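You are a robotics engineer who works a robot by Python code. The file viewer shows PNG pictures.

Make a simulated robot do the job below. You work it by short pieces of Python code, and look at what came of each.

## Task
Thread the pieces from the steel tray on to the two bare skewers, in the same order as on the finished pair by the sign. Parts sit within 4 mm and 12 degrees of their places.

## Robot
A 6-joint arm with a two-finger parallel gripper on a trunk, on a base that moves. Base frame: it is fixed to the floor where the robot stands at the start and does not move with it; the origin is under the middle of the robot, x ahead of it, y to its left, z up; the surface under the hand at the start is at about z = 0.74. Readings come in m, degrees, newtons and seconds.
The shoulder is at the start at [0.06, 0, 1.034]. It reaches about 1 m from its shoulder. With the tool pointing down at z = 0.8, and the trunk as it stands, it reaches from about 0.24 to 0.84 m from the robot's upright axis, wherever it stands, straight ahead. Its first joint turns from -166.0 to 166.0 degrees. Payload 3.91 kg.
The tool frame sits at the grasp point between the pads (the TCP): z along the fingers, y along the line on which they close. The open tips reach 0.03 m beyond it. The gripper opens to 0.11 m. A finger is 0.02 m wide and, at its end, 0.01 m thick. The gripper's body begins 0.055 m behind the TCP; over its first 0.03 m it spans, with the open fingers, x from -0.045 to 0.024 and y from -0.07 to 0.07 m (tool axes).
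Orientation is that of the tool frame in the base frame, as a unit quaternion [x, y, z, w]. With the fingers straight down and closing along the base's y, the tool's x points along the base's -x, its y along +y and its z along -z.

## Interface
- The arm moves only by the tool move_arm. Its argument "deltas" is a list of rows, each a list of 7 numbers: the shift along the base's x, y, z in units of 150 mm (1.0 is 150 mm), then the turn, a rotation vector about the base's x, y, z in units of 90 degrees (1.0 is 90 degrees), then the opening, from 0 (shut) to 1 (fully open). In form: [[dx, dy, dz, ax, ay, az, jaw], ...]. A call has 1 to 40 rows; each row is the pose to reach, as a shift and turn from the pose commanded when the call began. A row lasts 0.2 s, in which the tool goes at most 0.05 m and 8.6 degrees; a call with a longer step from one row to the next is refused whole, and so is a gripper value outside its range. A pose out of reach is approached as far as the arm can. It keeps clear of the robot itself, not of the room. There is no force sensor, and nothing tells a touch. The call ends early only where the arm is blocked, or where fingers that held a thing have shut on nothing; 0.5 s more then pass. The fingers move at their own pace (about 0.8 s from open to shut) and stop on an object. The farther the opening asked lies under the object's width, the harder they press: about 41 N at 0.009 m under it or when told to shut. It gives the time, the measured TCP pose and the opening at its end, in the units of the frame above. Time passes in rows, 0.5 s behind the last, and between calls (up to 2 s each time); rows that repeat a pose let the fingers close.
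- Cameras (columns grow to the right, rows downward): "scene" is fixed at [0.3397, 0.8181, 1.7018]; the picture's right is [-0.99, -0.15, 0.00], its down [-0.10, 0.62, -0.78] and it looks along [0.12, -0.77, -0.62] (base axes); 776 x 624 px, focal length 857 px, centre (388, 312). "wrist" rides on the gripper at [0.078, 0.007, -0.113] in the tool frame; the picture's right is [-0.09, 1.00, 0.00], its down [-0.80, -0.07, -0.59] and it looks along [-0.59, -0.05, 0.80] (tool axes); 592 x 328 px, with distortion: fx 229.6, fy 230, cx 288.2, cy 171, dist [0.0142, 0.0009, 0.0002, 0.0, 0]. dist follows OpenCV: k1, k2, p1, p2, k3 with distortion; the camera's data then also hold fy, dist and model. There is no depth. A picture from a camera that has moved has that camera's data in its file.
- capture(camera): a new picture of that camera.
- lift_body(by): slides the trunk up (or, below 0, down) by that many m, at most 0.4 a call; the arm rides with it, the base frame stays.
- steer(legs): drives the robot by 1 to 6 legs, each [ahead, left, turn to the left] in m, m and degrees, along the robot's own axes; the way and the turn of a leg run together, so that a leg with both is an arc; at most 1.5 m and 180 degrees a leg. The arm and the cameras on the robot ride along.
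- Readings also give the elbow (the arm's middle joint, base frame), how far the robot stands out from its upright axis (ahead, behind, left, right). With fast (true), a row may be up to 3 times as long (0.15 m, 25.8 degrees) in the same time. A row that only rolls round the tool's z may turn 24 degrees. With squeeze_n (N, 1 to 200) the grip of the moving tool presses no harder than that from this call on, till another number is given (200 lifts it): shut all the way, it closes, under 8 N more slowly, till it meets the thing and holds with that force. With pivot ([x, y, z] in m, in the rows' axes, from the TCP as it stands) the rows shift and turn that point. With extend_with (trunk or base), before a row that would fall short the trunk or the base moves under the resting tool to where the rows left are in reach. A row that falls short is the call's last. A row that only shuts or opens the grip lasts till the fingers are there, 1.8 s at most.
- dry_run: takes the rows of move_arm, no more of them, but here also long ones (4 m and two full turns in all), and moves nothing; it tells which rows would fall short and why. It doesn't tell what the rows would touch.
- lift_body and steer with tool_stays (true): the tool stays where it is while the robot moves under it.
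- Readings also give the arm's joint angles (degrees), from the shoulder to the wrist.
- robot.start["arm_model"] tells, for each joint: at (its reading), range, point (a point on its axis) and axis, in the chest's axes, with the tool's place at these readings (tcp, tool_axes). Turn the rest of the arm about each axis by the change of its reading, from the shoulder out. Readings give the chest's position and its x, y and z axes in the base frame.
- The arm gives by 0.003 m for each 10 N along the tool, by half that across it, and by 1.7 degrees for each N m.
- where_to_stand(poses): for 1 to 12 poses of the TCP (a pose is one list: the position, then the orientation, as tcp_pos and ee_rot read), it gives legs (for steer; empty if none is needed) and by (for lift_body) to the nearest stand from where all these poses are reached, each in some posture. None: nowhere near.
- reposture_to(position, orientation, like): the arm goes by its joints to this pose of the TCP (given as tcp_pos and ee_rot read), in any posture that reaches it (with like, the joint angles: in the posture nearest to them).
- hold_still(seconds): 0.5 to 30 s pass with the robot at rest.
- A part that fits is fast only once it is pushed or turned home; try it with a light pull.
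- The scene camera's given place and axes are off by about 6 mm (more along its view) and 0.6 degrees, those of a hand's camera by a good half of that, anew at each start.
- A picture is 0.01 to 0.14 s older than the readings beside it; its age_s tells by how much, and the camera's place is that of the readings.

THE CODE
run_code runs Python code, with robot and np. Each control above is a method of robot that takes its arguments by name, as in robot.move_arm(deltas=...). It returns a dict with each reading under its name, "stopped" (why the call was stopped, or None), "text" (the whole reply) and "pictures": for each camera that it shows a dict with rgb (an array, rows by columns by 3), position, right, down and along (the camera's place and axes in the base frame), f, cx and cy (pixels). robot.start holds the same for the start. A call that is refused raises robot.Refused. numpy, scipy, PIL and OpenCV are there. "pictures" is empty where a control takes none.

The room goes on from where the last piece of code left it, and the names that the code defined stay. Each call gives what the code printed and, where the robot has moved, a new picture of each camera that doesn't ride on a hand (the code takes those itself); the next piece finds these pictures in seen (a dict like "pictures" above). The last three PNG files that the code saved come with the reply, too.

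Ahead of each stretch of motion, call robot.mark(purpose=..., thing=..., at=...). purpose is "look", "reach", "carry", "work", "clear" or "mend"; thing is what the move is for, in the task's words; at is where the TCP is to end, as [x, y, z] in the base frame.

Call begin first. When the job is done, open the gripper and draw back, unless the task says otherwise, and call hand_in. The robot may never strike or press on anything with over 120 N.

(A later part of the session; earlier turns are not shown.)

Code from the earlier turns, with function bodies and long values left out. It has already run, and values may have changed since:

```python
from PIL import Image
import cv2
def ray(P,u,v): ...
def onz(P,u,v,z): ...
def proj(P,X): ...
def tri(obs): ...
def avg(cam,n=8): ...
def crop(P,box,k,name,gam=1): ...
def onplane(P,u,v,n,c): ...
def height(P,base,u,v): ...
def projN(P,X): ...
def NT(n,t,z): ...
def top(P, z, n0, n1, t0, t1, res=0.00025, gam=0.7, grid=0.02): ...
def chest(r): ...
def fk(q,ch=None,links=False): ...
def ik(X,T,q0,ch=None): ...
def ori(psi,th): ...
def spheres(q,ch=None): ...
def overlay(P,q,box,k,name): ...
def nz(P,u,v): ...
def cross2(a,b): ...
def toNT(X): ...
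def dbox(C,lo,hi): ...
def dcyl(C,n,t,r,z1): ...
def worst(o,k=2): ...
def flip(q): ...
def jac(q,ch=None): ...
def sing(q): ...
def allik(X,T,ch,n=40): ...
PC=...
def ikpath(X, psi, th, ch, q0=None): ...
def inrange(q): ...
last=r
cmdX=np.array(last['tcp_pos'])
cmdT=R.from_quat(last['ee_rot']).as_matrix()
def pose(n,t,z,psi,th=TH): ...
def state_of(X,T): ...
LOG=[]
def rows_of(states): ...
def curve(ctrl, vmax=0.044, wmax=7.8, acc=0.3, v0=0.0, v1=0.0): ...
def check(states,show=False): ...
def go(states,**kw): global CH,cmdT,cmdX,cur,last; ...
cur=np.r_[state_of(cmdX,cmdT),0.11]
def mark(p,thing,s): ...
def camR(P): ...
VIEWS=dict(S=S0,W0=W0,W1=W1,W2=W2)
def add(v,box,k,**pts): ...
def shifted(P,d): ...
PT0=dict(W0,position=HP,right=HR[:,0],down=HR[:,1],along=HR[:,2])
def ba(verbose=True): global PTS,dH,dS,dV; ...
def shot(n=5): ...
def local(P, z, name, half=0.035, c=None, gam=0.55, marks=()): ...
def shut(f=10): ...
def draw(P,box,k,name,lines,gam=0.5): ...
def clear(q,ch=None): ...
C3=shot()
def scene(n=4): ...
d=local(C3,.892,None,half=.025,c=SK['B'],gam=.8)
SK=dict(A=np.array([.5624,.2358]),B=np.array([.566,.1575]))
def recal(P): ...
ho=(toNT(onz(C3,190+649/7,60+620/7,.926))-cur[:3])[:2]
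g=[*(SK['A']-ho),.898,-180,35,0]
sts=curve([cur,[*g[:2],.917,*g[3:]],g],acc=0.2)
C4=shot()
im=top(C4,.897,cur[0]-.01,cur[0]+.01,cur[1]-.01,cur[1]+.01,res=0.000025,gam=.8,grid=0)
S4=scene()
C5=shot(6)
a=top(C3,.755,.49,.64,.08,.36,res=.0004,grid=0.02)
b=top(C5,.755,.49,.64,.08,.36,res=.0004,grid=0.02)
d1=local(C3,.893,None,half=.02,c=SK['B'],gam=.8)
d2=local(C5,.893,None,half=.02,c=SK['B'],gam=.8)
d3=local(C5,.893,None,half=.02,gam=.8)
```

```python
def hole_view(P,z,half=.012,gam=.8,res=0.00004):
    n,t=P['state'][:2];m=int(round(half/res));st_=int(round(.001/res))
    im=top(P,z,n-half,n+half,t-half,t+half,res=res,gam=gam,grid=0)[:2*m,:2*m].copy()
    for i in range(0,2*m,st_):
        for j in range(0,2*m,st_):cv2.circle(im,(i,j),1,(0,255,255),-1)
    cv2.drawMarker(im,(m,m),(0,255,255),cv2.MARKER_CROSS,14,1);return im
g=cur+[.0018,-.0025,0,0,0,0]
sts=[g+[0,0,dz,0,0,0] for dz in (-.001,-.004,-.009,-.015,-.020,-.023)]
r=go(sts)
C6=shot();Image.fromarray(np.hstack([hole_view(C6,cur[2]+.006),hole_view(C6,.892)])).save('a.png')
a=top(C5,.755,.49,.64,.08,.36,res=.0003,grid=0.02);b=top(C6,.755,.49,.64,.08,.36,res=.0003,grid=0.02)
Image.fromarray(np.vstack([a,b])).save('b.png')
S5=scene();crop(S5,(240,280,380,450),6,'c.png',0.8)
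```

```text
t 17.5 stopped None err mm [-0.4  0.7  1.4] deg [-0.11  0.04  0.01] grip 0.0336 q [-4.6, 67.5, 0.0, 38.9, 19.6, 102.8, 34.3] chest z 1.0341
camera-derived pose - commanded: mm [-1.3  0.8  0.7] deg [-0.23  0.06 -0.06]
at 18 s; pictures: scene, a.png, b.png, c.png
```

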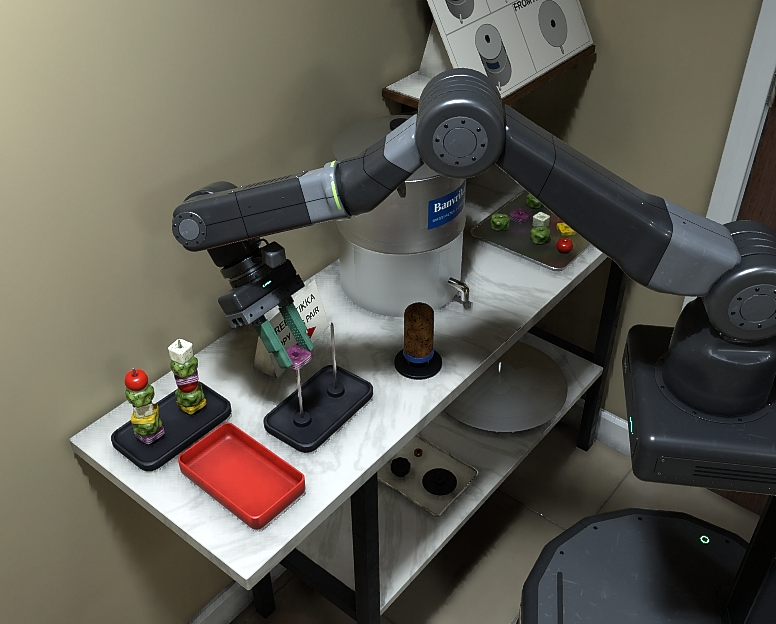

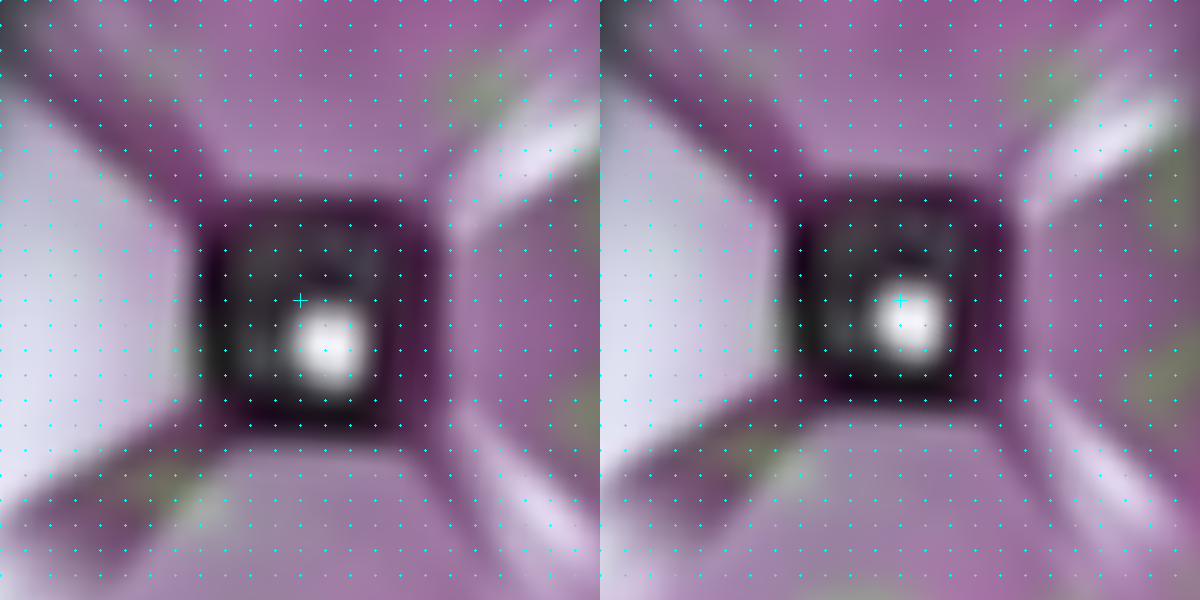

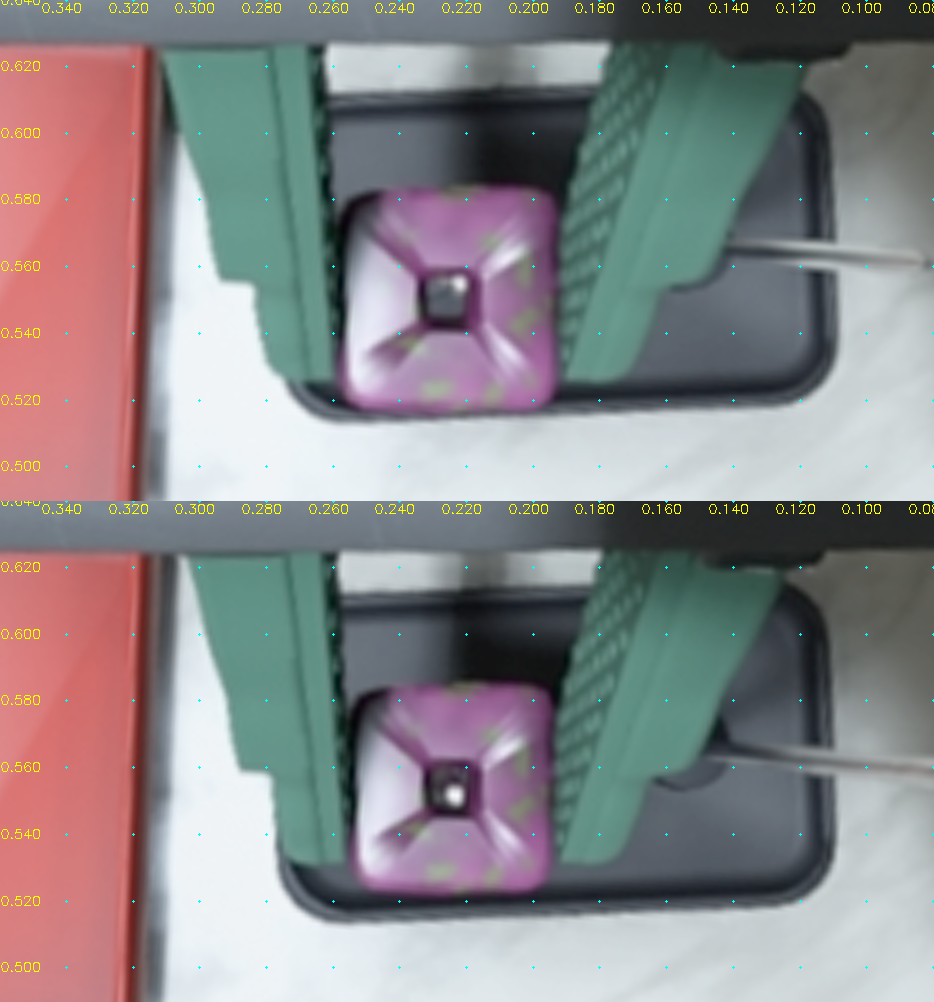

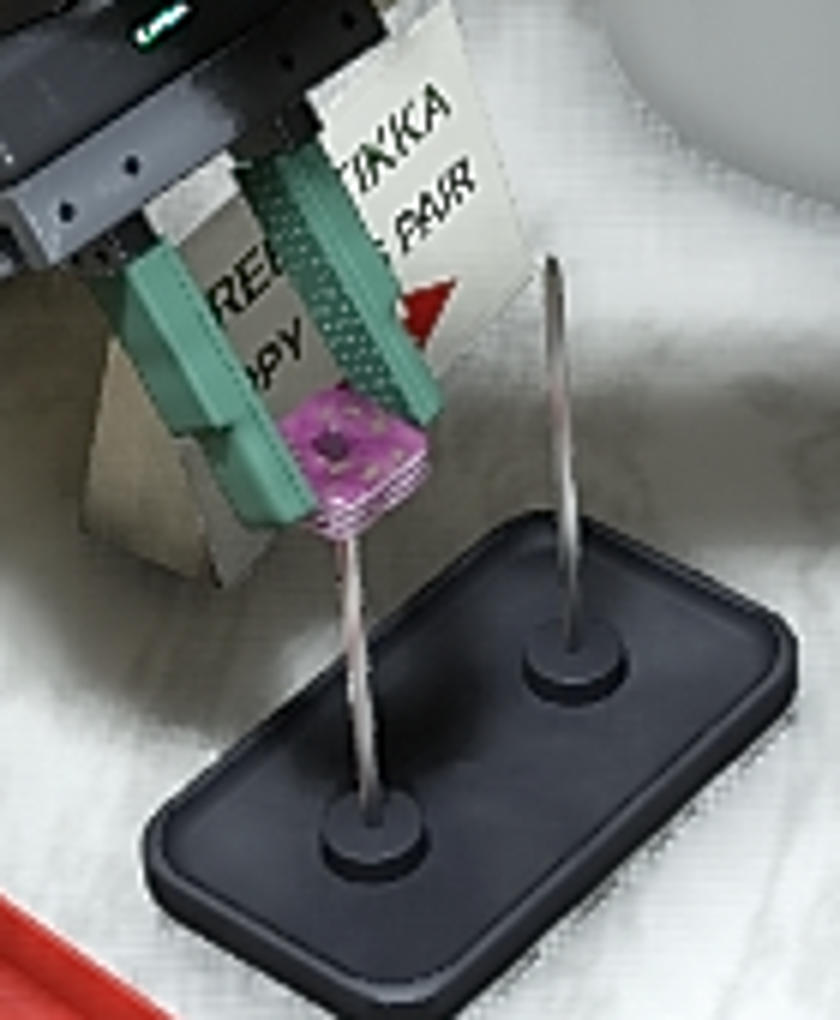

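```python
g=cur.copy();g[2]=.7655
sts=curve([cur,g],vmax=.016,acc=.3)
assert check(sts)
r=go(sts)
C7=shot();Image.fromarray(np.hstack([hole_view(C7,cur[2]+.006,half=.03,res=.0001),hole_view(C7,.892)])).save('a.png')
crop(C7,(0,0,592,328),2,'b.png',0.7)
S6=scene();crop(S6,(200,280,380,460),6,'c.png',0.8)
```

```text
10 rows; ok True sing 0.1132 max dq [0. 1. 0. 0. 0. 1. 0.] [('A', 0.027, 'body@6'), ('B', 0.028, 'body@6'), ('sign', 0.032, 'body@9'), ('table', 0.048, 'body@9')]
t 19.8 stopped None err mm [-0.7  1.6 -0.5] deg [-0.11  0.04  0.01] grip 0.0336 q [-4.6, 76.7, 0.0, 38.2, 19.2, 94.7, 31.4] chest z 1.0341
camera-derived pose - commanded: mm [-0.9 -0.2  1.3] deg [-0.16 -0.03 -0.15]
at 20 s; pictures: scene, a.png, b.png, c.png
```

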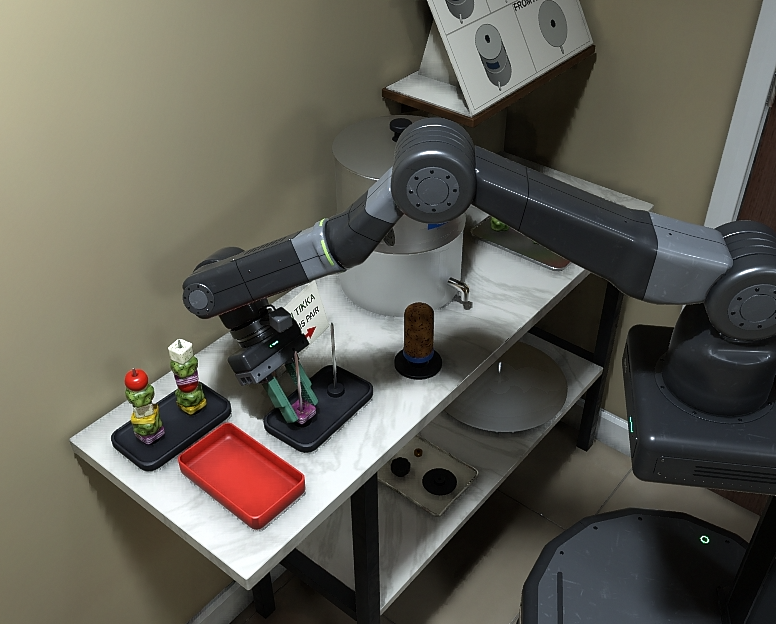

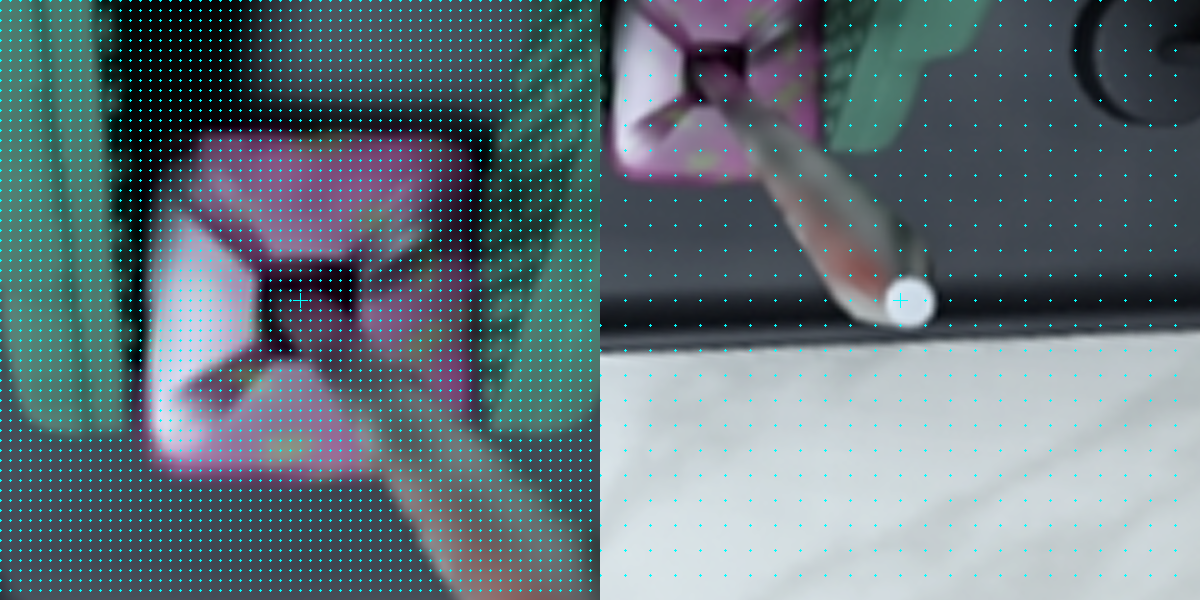

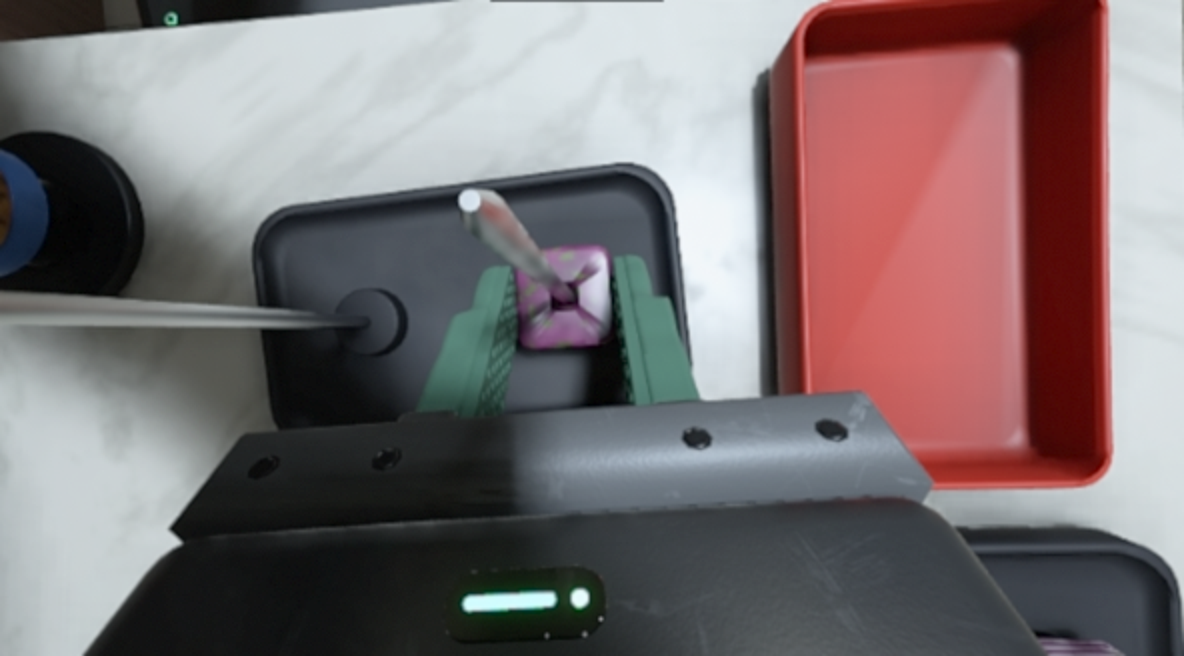

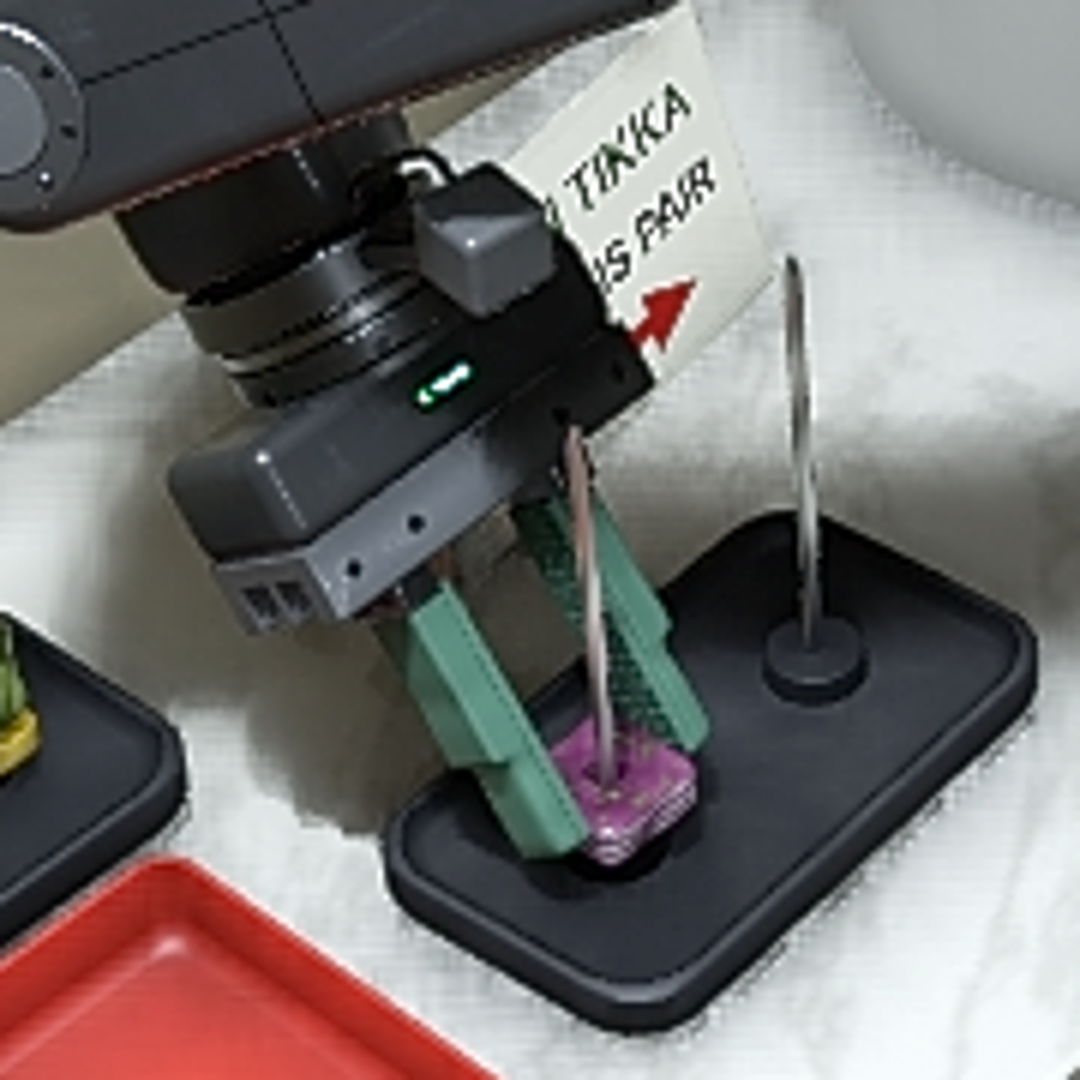

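```python
SKQ=dict(A=cur[:2]+[-.0005,-.0005]);SKQ['B']=SKQ['A']+(SK['B']-SK['A']);print(SKQ,toNT(onz(C7,366/2,321/2,.762)))
def via(psi):
    # control states from the tray side to the skewer side
    if psi<-45: return [[.40,-.25,.93,min(psi,-100)-4,35],[.42,0.0,.945,-135,35]],-180
    return [[.43,-.27,.92,psi+(180-psi)*.25,35],[.43,-0.02,.95,psi+(180-psi)*.62,35]],180
def back_path(g,w0):
    v,pe=via(g[3]);c=cur.copy();c[3]=pe;c[5]=w0;w=g[5];sg=np.sign(pe)
    ctrl=[c,[*c[:2],max(c[2]+.02,.90),pe,35,w0],[*c[:2],.935,pe,35,w0],[c[0]-.03,c[1]-.03,.955,pe-sg*3,35,w0],[*v[1],w],[*v[0],w],
          [min(g[0],.47),g[1]+.04,.87,g[3],35,w],[g[0]-max(0,g[0]-.53)*.5,g[1],g[2]+.035,*g[3:]],g]
    return curve(ctrl)
def tipclear(sts):
    # least distance of the fingers from the two skewers
    m=9
    for s in sts:
        X,T=pose(*s[:5]);hw=max(s[5],.034)/2
        F=toNT(np.array([X+T@[x,sg*(hw+d),z] for x in (-.01,0,.01) for sg in (-1,1) for d in (0,.01) for z in (.03,.01,-.02)]))
        m=min(m,*[dcyl(F,*SK[k],.002,.893).min() for k in SK])
    return round(m,4)
g=[*PC['yel1'][:2],.772,46.8,35,.044]
sts=back_path(g,.046);check(sts,True);print(tipclear(sts))
print(robot.dry_run(deltas=rows_of(sts))['text'])
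```

```text
{'A': array([0.5643, 0.2332]), 'B': array([0.568 , 0.1549])} [0.5665 0.1564 0.762 ]
0 [  0.565   0.234   0.776 180.     35.      0.046] [-4. 76.  0. 38. 19. 95. 31.] 0.1139 [('A', 0.027, 'body'), ('B', 0.028, 'body')]
1 [  0.565   0.234   0.799 180.     35.      0.046] [-4. 74.  0. 39. 19. 97. 32.] 0.1152 [('A', 0.027, 'body'), ('B', 0.028, 'body')]
2 [  0.565   0.234   0.834 179.996  35.      0.046] [-4. 71.  0. 39. 19. 99. 33.] 0.1165 [('A', 0.038, 'body'), ('B', 0.039, 'body')]
3 [  0.564   0.233   0.877 179.969  35.      0.046] [ -4.  67.   0.  39.  20. 103.  34.] 0.1172 [('model', 0.07, 'body'), ('A', 0.071, 'body')]
4 [  0.562   0.231   0.92  179.752  35.      0.046] [ -4.  64.   0.  39.  20. 106.  35.] 0.118 [('model', 0.103, 'body'), ('B', 0.104, 'body')]
5 [  0.543   0.207   0.946 176.392  35.      0.046] [ -3.  58.   0.  47.  21. 104.  37.] 0.1318 [('B', 0.115, 'body'), ('A', 0.118, 'body')]
6 [  0.522   0.172   0.951 169.593  35.      0.046] [-0. 52.  0. 57. 22. 98. 39.] 0.1472 [('f_candle', 0.113, 'finger'), ('B', 0.114, 'body')]
7 [  0.504   0.135   0.952 162.049  35.      0.045] [ 3. 47.  0. 66. 24. 93. 40.] 0.159 [('f_candle', 0.088, 'finger'), ('filt', 0.103, 'body')]
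8 [  0.487   0.098   0.952 154.402  35.      0.045] [ 7. 43.  0. 74. 26. 88. 42.] 0.1678 [('f_candle', 0.072, 'finger'), ('filt', 0.083, 'body')]
9 [  0.473   0.061   0.951 146.755  35.      0.045] [12. 40.  0. 80. 27. 84. 43.] 0.1744 [('f_candle', 0.066, 'finger'), ('filt', 0.066, 'flange')]
10 [  0.46    0.024   0.949 139.108  35.      0.045] [17. 37.  0. 86. 28. 81. 44.] 0.1792 [('filt', 0.05, 'flange'), ('f_candle', 0.062, 'finger')]
11 [  0.45   -0.013   0.947 131.461  35.      0.044] [22. 34.  0. 90. 29. 78. 44.] 0.1825 [('filt', 0.042, 'body'), ('f_candle', 0.061, 'finger')]
12 [  0.442  -0.05    0.944 123.813  35.      0.044] [28. 33.  0. 94. 30. 76. 45.] 0.1843 [('filt', 0.026, 'body'), ('f_candle', 0.072, 'finger')]
13 [  0.437  -0.088   0.94  116.166  35.      0.044] [35. 32.  0. 96. 31. 74. 45.] 0.1847 [('filt', 0.023, 'body'), ('f_filt', 0.072, 'finger')]
14 [  0.434  -0.127   0.936 108.519  35.      0.044] [41. 32.  0. 97. 32. 73. 45.] 0.1835 [('filt', 0.036, 'body'), ('f_filt', 0.075, 'finger')]
15 [  0.433  -0.165   0.931 100.872  35.      0.044] [48. 32.  0. 97. 32. 72. 45.] 0.1816 [('filt', 0.054, 'body'), ('shelf', 0.075, 'wrist')]
16 [ 0.433 -0.204  0.926 93.225 35.     0.044] [54. 33.  0. 97. 33. 71. 46.] 0.1798 [('filt', 0.075, 'body'), ('shelf', 0.084, 'wrist')]
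17 [ 0.435 -0.244  0.919 85.578 35.     0.044] [60. 35.  0. 95. 34. 70. 47.] 0.1777 [('shelf', 0.095, 'wrist'), ('filt', 0.103, 'body')]
18 [ 0.439 -0.283  0.912 77.931 35.     0.044] [65. 37.  0. 93. 35. 69. 49.] 0.1751 [('shelf', 0.105, 'wrist'), ('f_filt', 0.12, 'finger')]
19 [ 0.445 -0.324  0.902 70.283 35.     0.044] [70. 40.  0. 90. 36. 68. 51.] 0.1716 [('shelf', 0.114, 'wrist'), ('f_filt', 0.141, 'finger')]
20 [ 0.454 -0.365  0.891 62.742 35.     0.044] [73. 43.  0. 87. 37. 67. 54.] 0.1674 [('shelf', 0.118, 'body'), ('f_filt', 0.166, 'finger')]
21 [ 0.465 -0.405  0.875 55.983 35.     0.044] [76. 46.  0. 82. 38. 65. 57.] 0.1626 [('shelf', 0.12, 'body'), ('wall', 0.15, 'flange')]
22 [ 0.48  -0.44   0.855 50.793 35.     0.044] [78. 51.  0. 78. 39. 64. 60.] 0.1575 [('shelf', 0.114, 'wrist'), ('wall', 0.122, 'flange')]
23 [ 0.498 -0.469  0.828 47.834 35.     0.044] [79. 56.  0. 72. 40. 63. 62.] 0.1524 [('wall', 0.098, 'flange'), ('shelf', 0.1, 'cam')]
24 [ 0.511 -0.484  0.8   46.92  35.     0.044] [79. 60.  0. 69. 40. 62. 62.] 0.1486 [('table', 0.083, 'body'), ('wall', 0.085, 'flange')]
25 [ 0.515 -0.488  0.78  46.803 35.     0.044] [79. 62.  0. 67. 41. 62. 61.] 0.1465 [('table', 0.063, 'body'), ('wall', 0.081, 'flange')]
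26 [ 0.515 -0.488  0.772 46.8   35.     0.044] [79. 63.  0. 67. 41. 61. 61.] 0.1458 [('table', 0.054, 'body'), ('wall', 0.08, 'flange')]
27 rows; ok True sing 0.1139 max dq [ 7.  6.  0. 10.  2.  6.  3.] [('filt', 0.023, 'body@13'), ('A', 0.027, 'body@1'), ('B', 0.028, 'body@1'), ('sign', 0.035, 'body@0')]
0.0187
every row is in reach
at 20 s; pictures: scene
```

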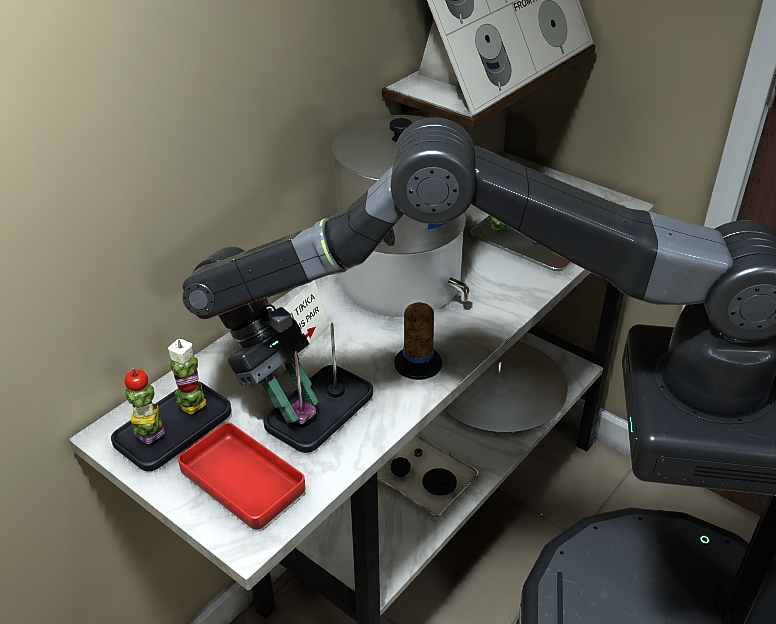

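```python
def via(psi):
    if psi<-45: return [[.40,-.25,.93,min(psi,-100)-4,35],[.42,0.0,.945,-135,35]],-180
    return [[.41,-.27,.92,psi+(180-psi)*.2,35],[.405,-0.01,.955,psi+(180-psi)*.55,35]],180
def release(thing,w):
    s=cur.copy();s[5]=w;mark('clear',thing,s);return go([s],squeeze_n=200)
r=release('onion piece',.046)
C8=shot();S7=scene(6)
Image.fromarray(np.hstack([local(C7,.775,None,gam=.8),local(C8,.775,None,gam=.8)])).save('a.png')
def pair(Ps,box,k,name,gam=.8):
    Image.fromarray(np.hstack([np.array(Image.fromarray(((P['rgb']/255.)**gam*255).astype(np.uint8)).crop(box).resize(((box[2]-box[0])*k,(box[3]-box[1])*k),Image.BICUBIC)) for P in Ps])).save(name)
pair([S6,S7,S5],(275,385,325,435),10,'b.png')
```

```text
t 20.6 stopped None err mm [ 2.1 -0.3 -0.6] deg [-0.07  0.2  -0.15] grip 0.0459 q [-4.5, 76.8, 0.0, 37.9, 19.2, 94.9, 31.4] chest z 1.0341
camera-derived pose - commanded: mm [ 0.5 -0.3  2.1] deg [-0.22  0.05 -0.1 ]
at 21 s; pictures: scene, a.png, b.png
```

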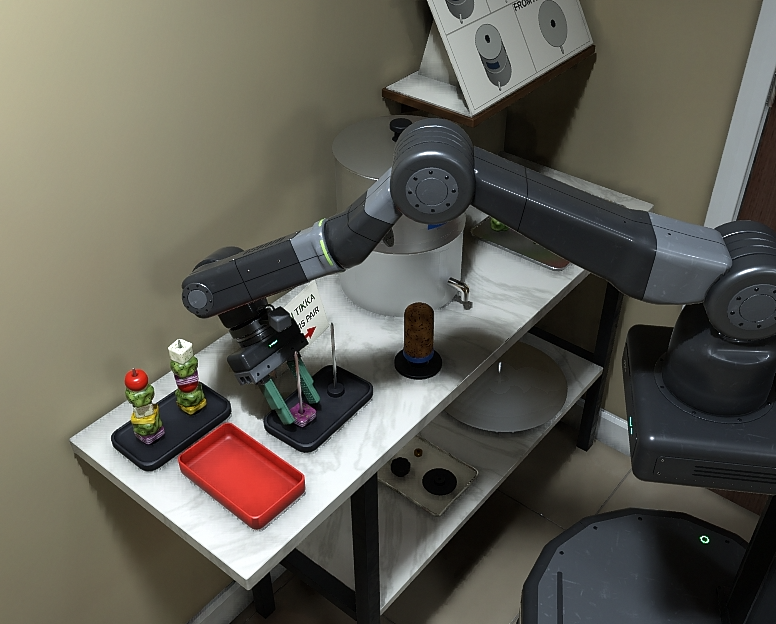

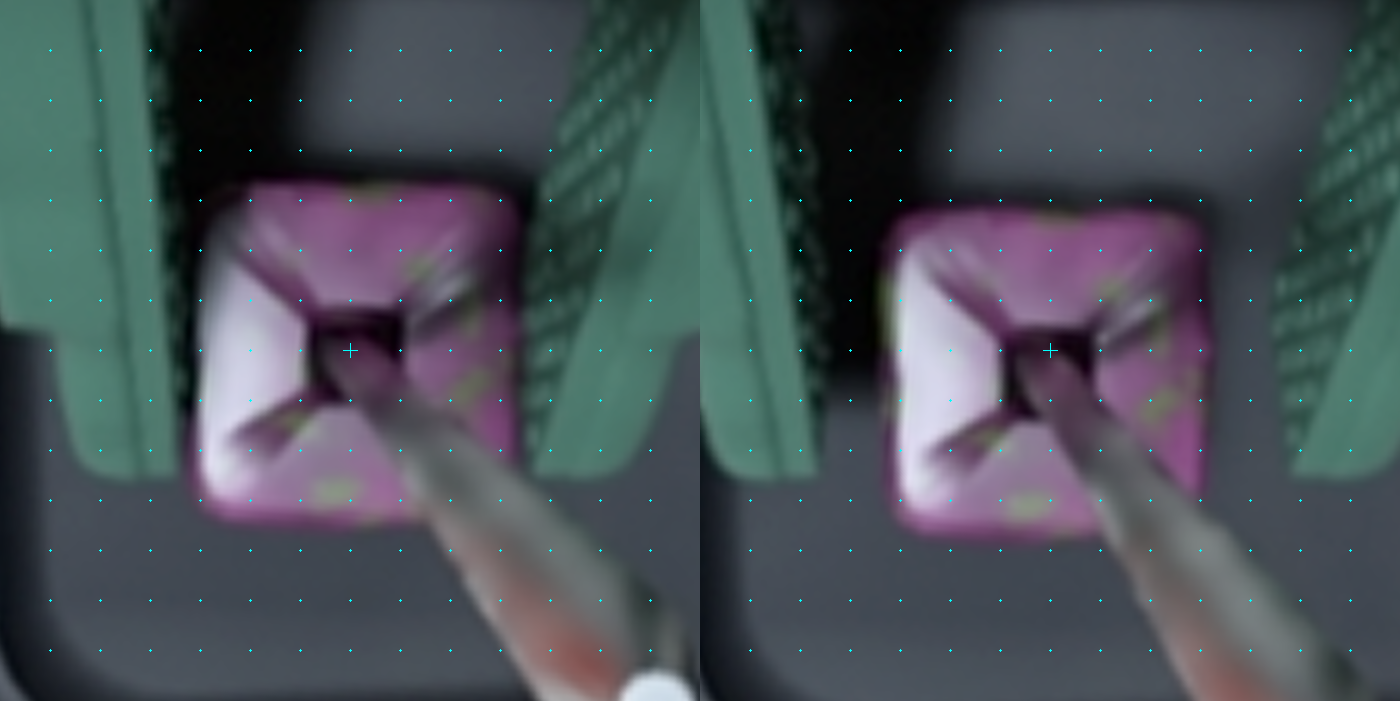

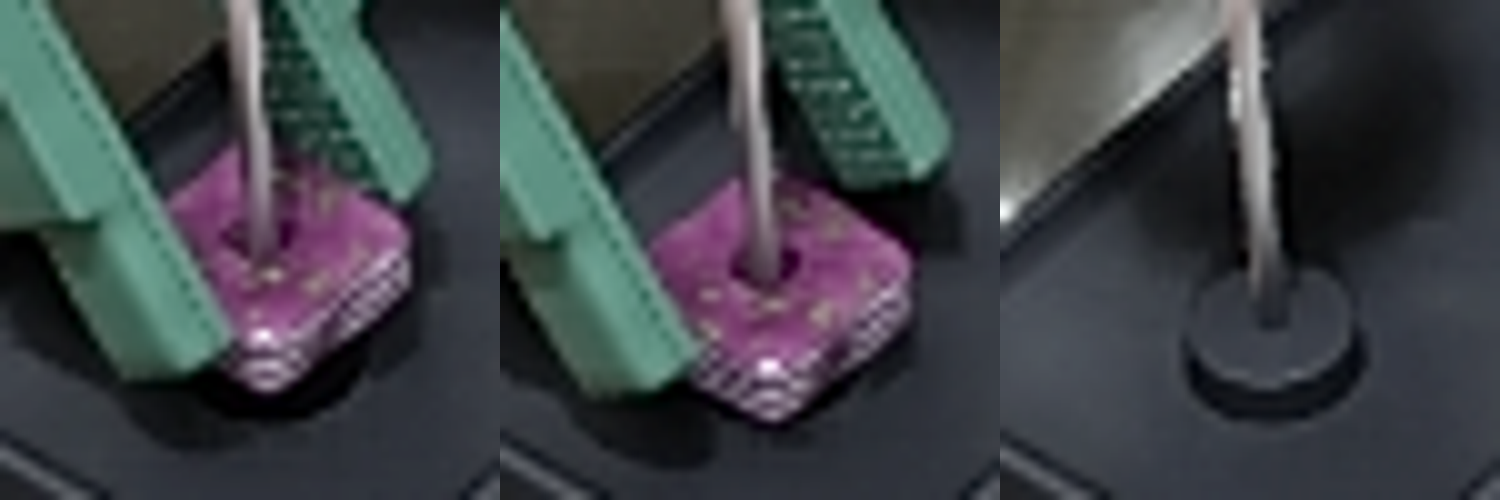

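```python
SKQ['A']=np.array([.5638,.2336]);SKQ['B']=SKQ['A']+[.0036,-.0780]
TOPZ=dict(A=.759+.012,B=.759)
g=[*PC['yel1'][:2],.772,46.8,35,.044]
sts=back_path(g,.046);assert check(sts);print(tipclear(sts))
mark('reach','yellow pepper piece',[*g[:2],.746,*g[3:]])
r=go(sts)
C=shot();local(C,.753,'a.png');crop(C,(0,0,592,328),2.5,'b.png',0.6)
```

```text
28 rows; ok True sing 0.1142 max dq [ 7.  6.  0. 11.  2.  6.  3.] [('A', 0.027, 'body@1'), ('B', 0.028, 'body@1'), ('sign', 0.034, 'body@0'), ('filt', 0.048, 'body@13')]
0.0187
t 27.3 stopped None err mm [-1.6  1.4  3.8] deg [ 0.33  0.03 -0.07] grip 0.0459 q [78.9, 62.5, 0.0, 67.8, 40.9, 60.9, 60.6] chest z 1.0344
camera-derived pose - commanded: mm [-1.9  3.2  3.9] deg [ 0.3   0.09 -0.06]
at 27 s; pictures: scene, a.png, b.png
```

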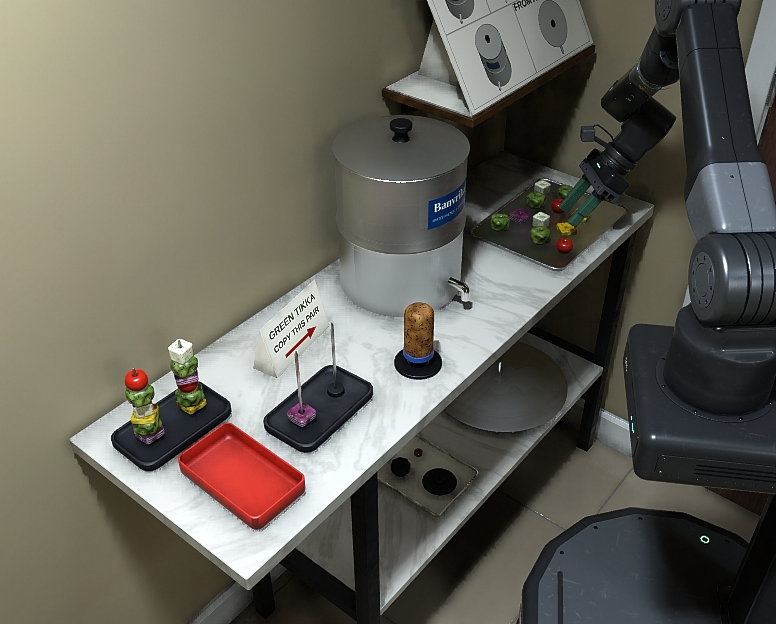

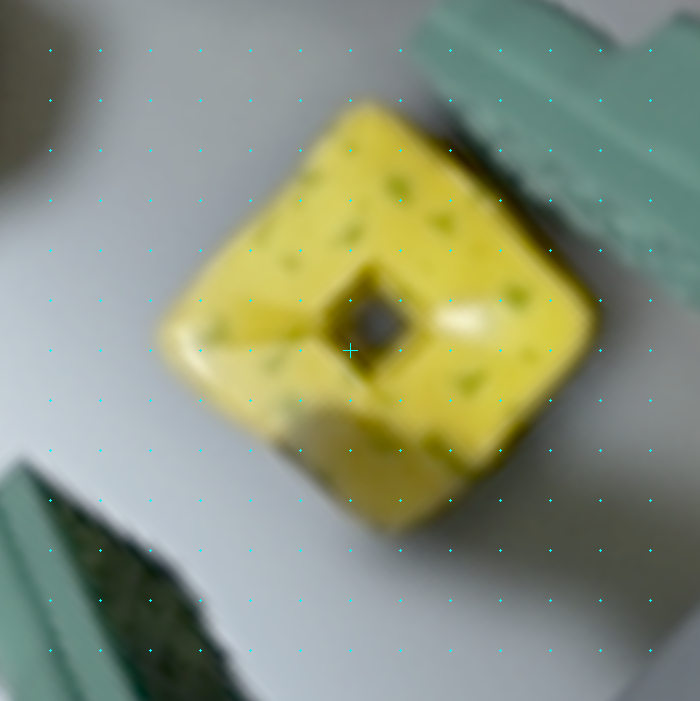

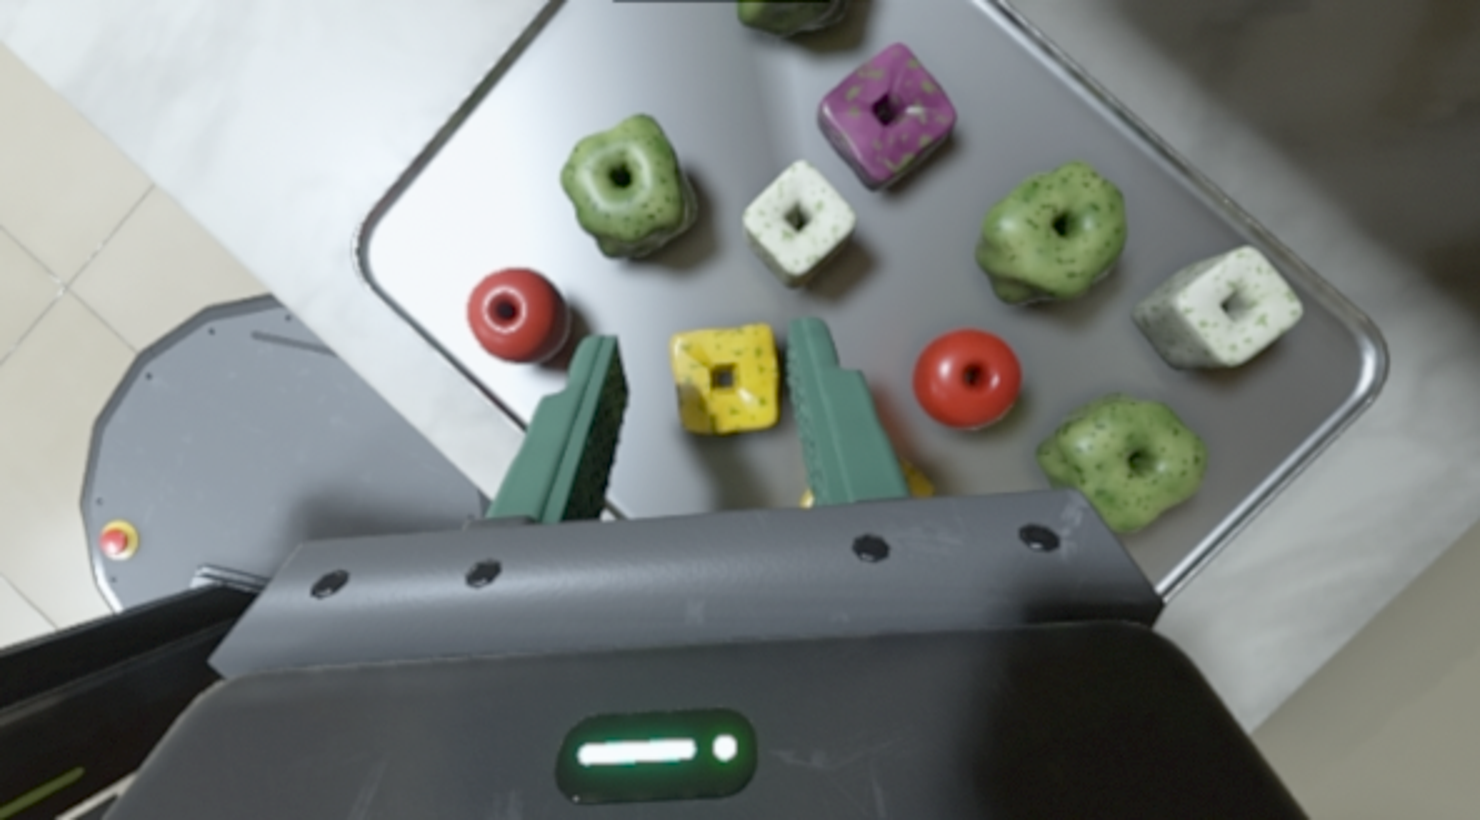

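```python
VIEWS['W5']=C['raw'];W5=C
add('W5',(0,0),2.5,red1=(506,311),g1=(620,175),yel1=(722,377),whi1=(796,218),pur1=(886,109),g3=(1064,222),red2=(975,375),whi2=(1238,301),g4=(1142,461))
ba(False)
for n_ in PC:PC[n_]=toNT(PTS[n_]);print(n_,PC[n_])
print(toNT(PTS['At']),toNT(PTS['Ab']),PTS['c3'][2])
print(ik(cmdX,cmdT,last['joint angles'])[0]-last['joint angles'],last['chest axes'])
def grasp(g,thing,f=10):
    sts=curve([cur,[*g[:2],max(g[2]+.012,cur[2]-.006),*g[3:]],g],acc=0.18)
    for s in sts:s[5]=g[5]
    e=np.array(g,float);e[5]=0;sts+=[e]
    assert check(sts);mark('reach',thing,g);return go(sts,squeeze_n=f)
r=grasp([.5173,-.490,.7435,47.0,35,.046],'yellow pepper piece')
C=shot();local(C,.753,'a.png')
Image.fromarray(top(W5,0.757,0.44,0.69,-0.66,-0.37)).save('b.png')
crop(scene(),(530,185,620,265),10,'c.png',0.6)
```

```text
hand [ 3.2654 -1.0421  0.1886] [0.2709 0.1305 0.2341] scene [ 3.1226  0.1505 21.7416] [0.1084 0.1375 0.4205] rms 0.613431237604332
[(('S', 'whi2'), array([-1.1, -0.1])), (('W5', 'whi2'), array([-0.1,  1. ]))]
red1 [ 0.4847 -0.4237  0.765 ]
yel1 [ 0.5152 -0.4875  0.753 ]
yel2 [ 0.5167 -0.5508  0.754 ]
pur1 [ 0.6125 -0.4694  0.7558]
pur2 [ 0.4905 -0.607   0.7552]
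whi1 [ 0.5653 -0.473   0.7671]
whi2 [ 0.6317 -0.586   0.7649]
red2 [ 0.5659 -0.5445  0.7669]
g1 [ 0.5392 -0.4247  0.7688]
g2 [ 0.6261 -0.415   0.7697]
g3 [ 0.6142 -0.5324  0.7697]
g4 [ 0.5798 -0.5969  0.7666]
[0.5625 0.2332 0.8928] [0.5628 0.2331 0.7616] 0.7353952837032318
[-0.0464  0.6405  0.     -0.8245 -0.0954 -0.0657  0.0216] [[1.0, 0.0048, 0.0001], [-0.0048, 1.0, 0.0023], [0.0, -0.0023, 1.0]]
5 rows; ok True sing 0.1434 max dq [0. 1. 0. 1. 0. 1. 1.] [('table', 0.026, 'body@3'), ('wall', 0.078, 'flange@3'), ('shelf', 0.086, 'wrist@0'), ('f_filt', 0.231, 'finger@0')]
t 30.0 stopped None err mm [-1.7  0.5  0.9] deg [ 0.21 -0.06 -0.2 ] grip 0.0336 q [78.9, 66.0, 0.0, 66.2, 41.9, 59.3, 58.9] chest z 1.0345
camera-derived pose - commanded: mm [-1.3  0.5  2.4] deg [ 0.17 -0.12 -0.37]
at 30 s; pictures: scene, a.png, b.png, c.png
```

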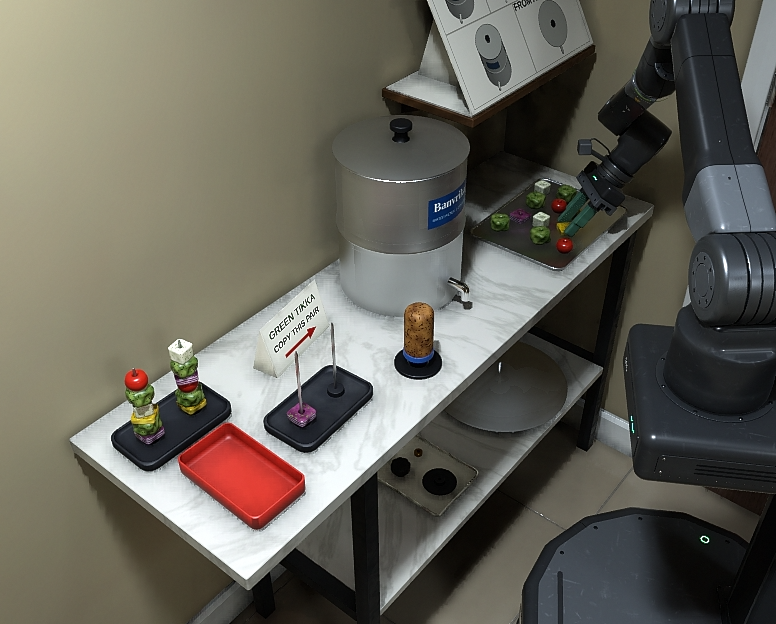

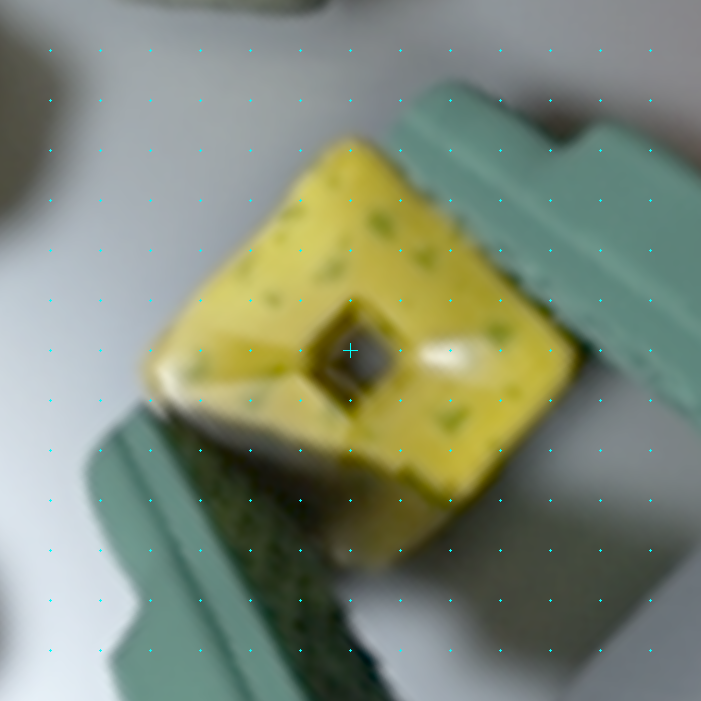

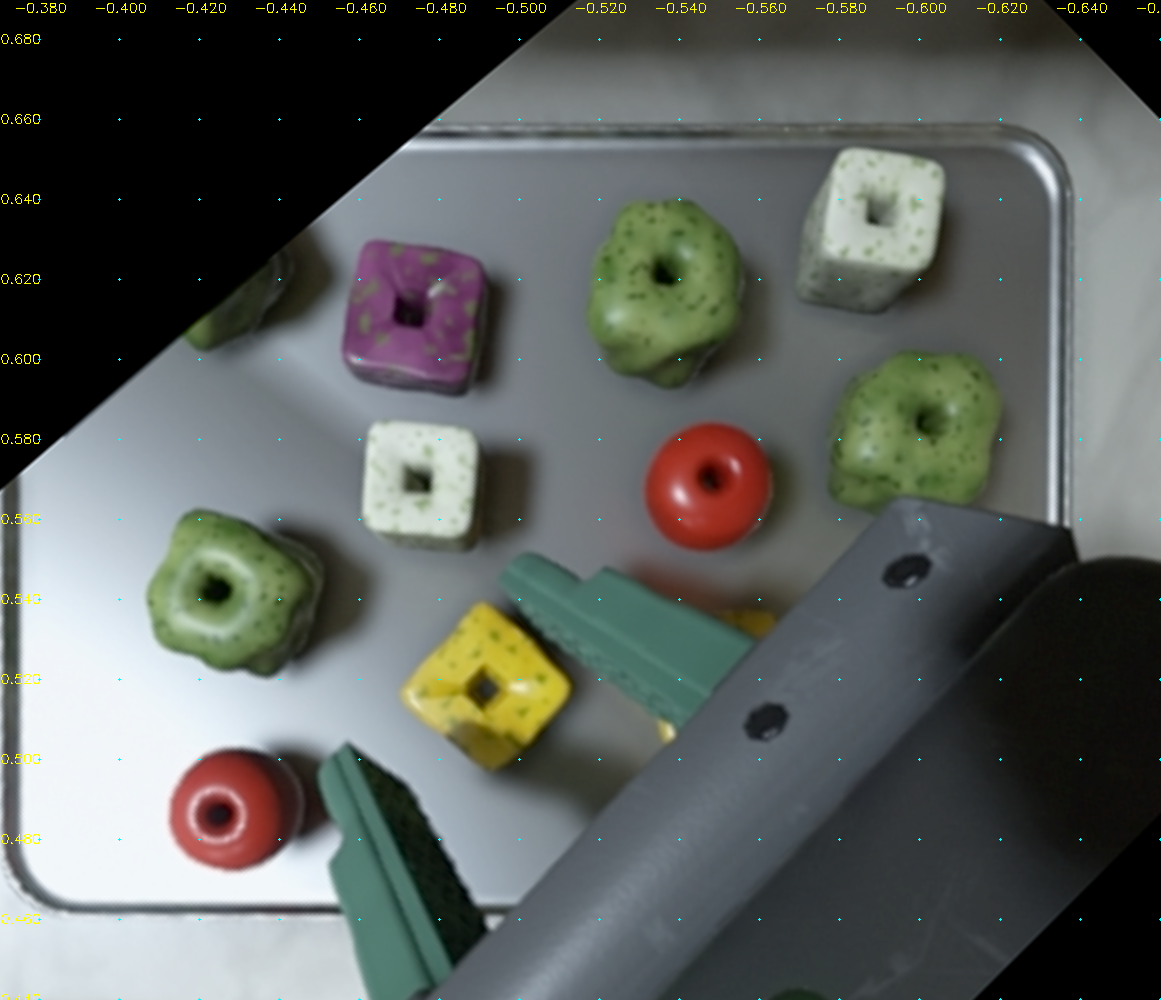

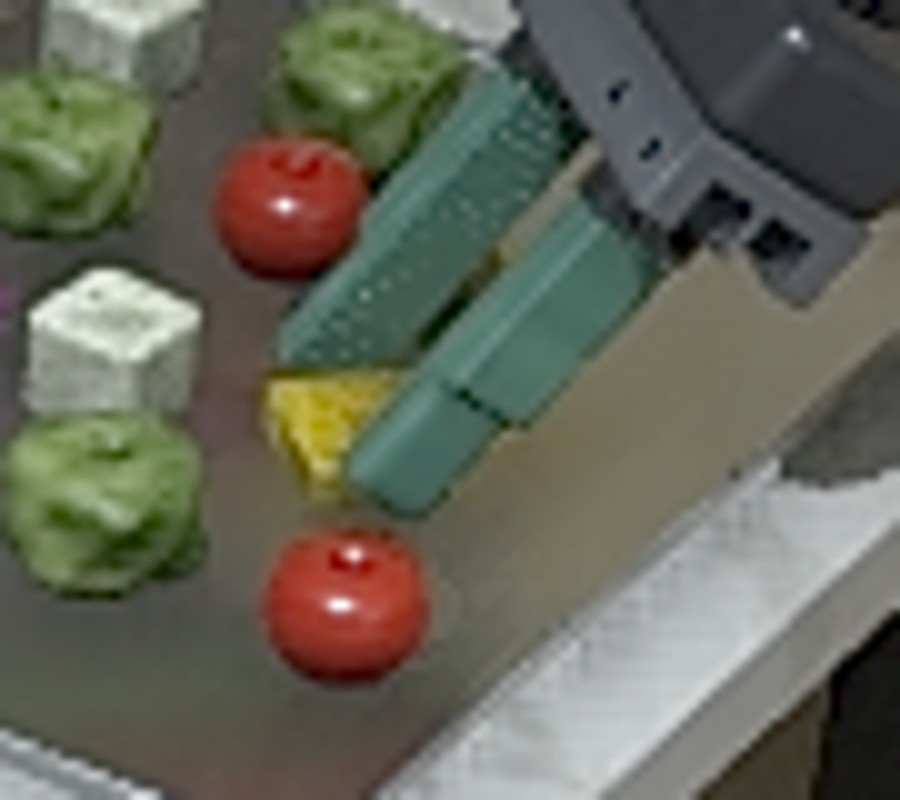

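```python
TOPZ=dict(A=.7692,B=.7572)
def rot2(v,deg):
    a=np.radians(deg);return np.array([v[0]*np.cos(a)-v[1]*np.sin(a),v[0]*np.sin(a)+v[1]*np.cos(a)])
def carry_path(k,ho,z=.902):
    c=cur.copy();v,pe=via(c[3]);sg=np.sign(pe)
    e=SKQ[k]-rot2(ho,pe-c[3])
    ctrl=[c,[*c[:2],c[2]+.02,*c[3:]],[c[0]-max(0,c[0]-.53)*.35,c[1],.805,*c[3:]],[min(c[0],.47),c[1]+.04,.865,c[3],35,0],[*v[0],0],[*v[1],0],
          [e[0]-.02,e[1]-.02,.95,pe-sg*2,35,0],[*e,.925,pe,35,0],[*e,z,pe,35,0]]
    return curve(ctrl,acc=.25)
def carry(k,ho,thing,z=.902):
    global C
    sts=carry_path(k,ho,z);assert check(sts);print('tips',tipclear(sts))
    d=robot.dry_run(deltas=rows_of(sts))['text'];assert 'every row' in d,d
    mark('carry',thing,[*sts[-1][:2],TOPZ[k]+.006,*sts[-1][3:5]])
    r=go(sts);C=shot()
    Image.fromarray(np.hstack([local(C,cur[2]+.008,None,half=.03,gam=.8)[:600,:600],hole_view(C,.890)])).save('a.png')
    o='B' if k=='A' else 'A'
    local(C,.8925,'b.png',half=.02,c=SKQ[o],gam=.8)
    print('cur',cur)
carry('B',[-.0006,-.0007],'yellow pepper piece')
```

```text
26 rows; ok True sing 0.1321 max dq [7. 5. 0. 7. 2. 4. 3.] [('table', 0.033, 'body@0'), ('filt', 0.045, 'body@14'), ('f_candle', 0.064, 'finger@19'), ('wall', 0.078, 'flange@0')]
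tips 0.0163
t 36.2 stopped None err mm [-0.6  0.5  1.8] deg [-0.03  0.17 -0.02] grip 0.0336 q [0.9, 61.0, 0.0, 48.5, 16.7, 101.4, 28.2] chest z 1.0342
camera-derived pose - commanded: mm [-0.5  1.   1.6] deg [-0.13  0.   -0.06]
cur [  0.5665   0.1556   0.902  180.      35.       0.    ]
at 36 s; pictures: scene, a.png, b.png
```

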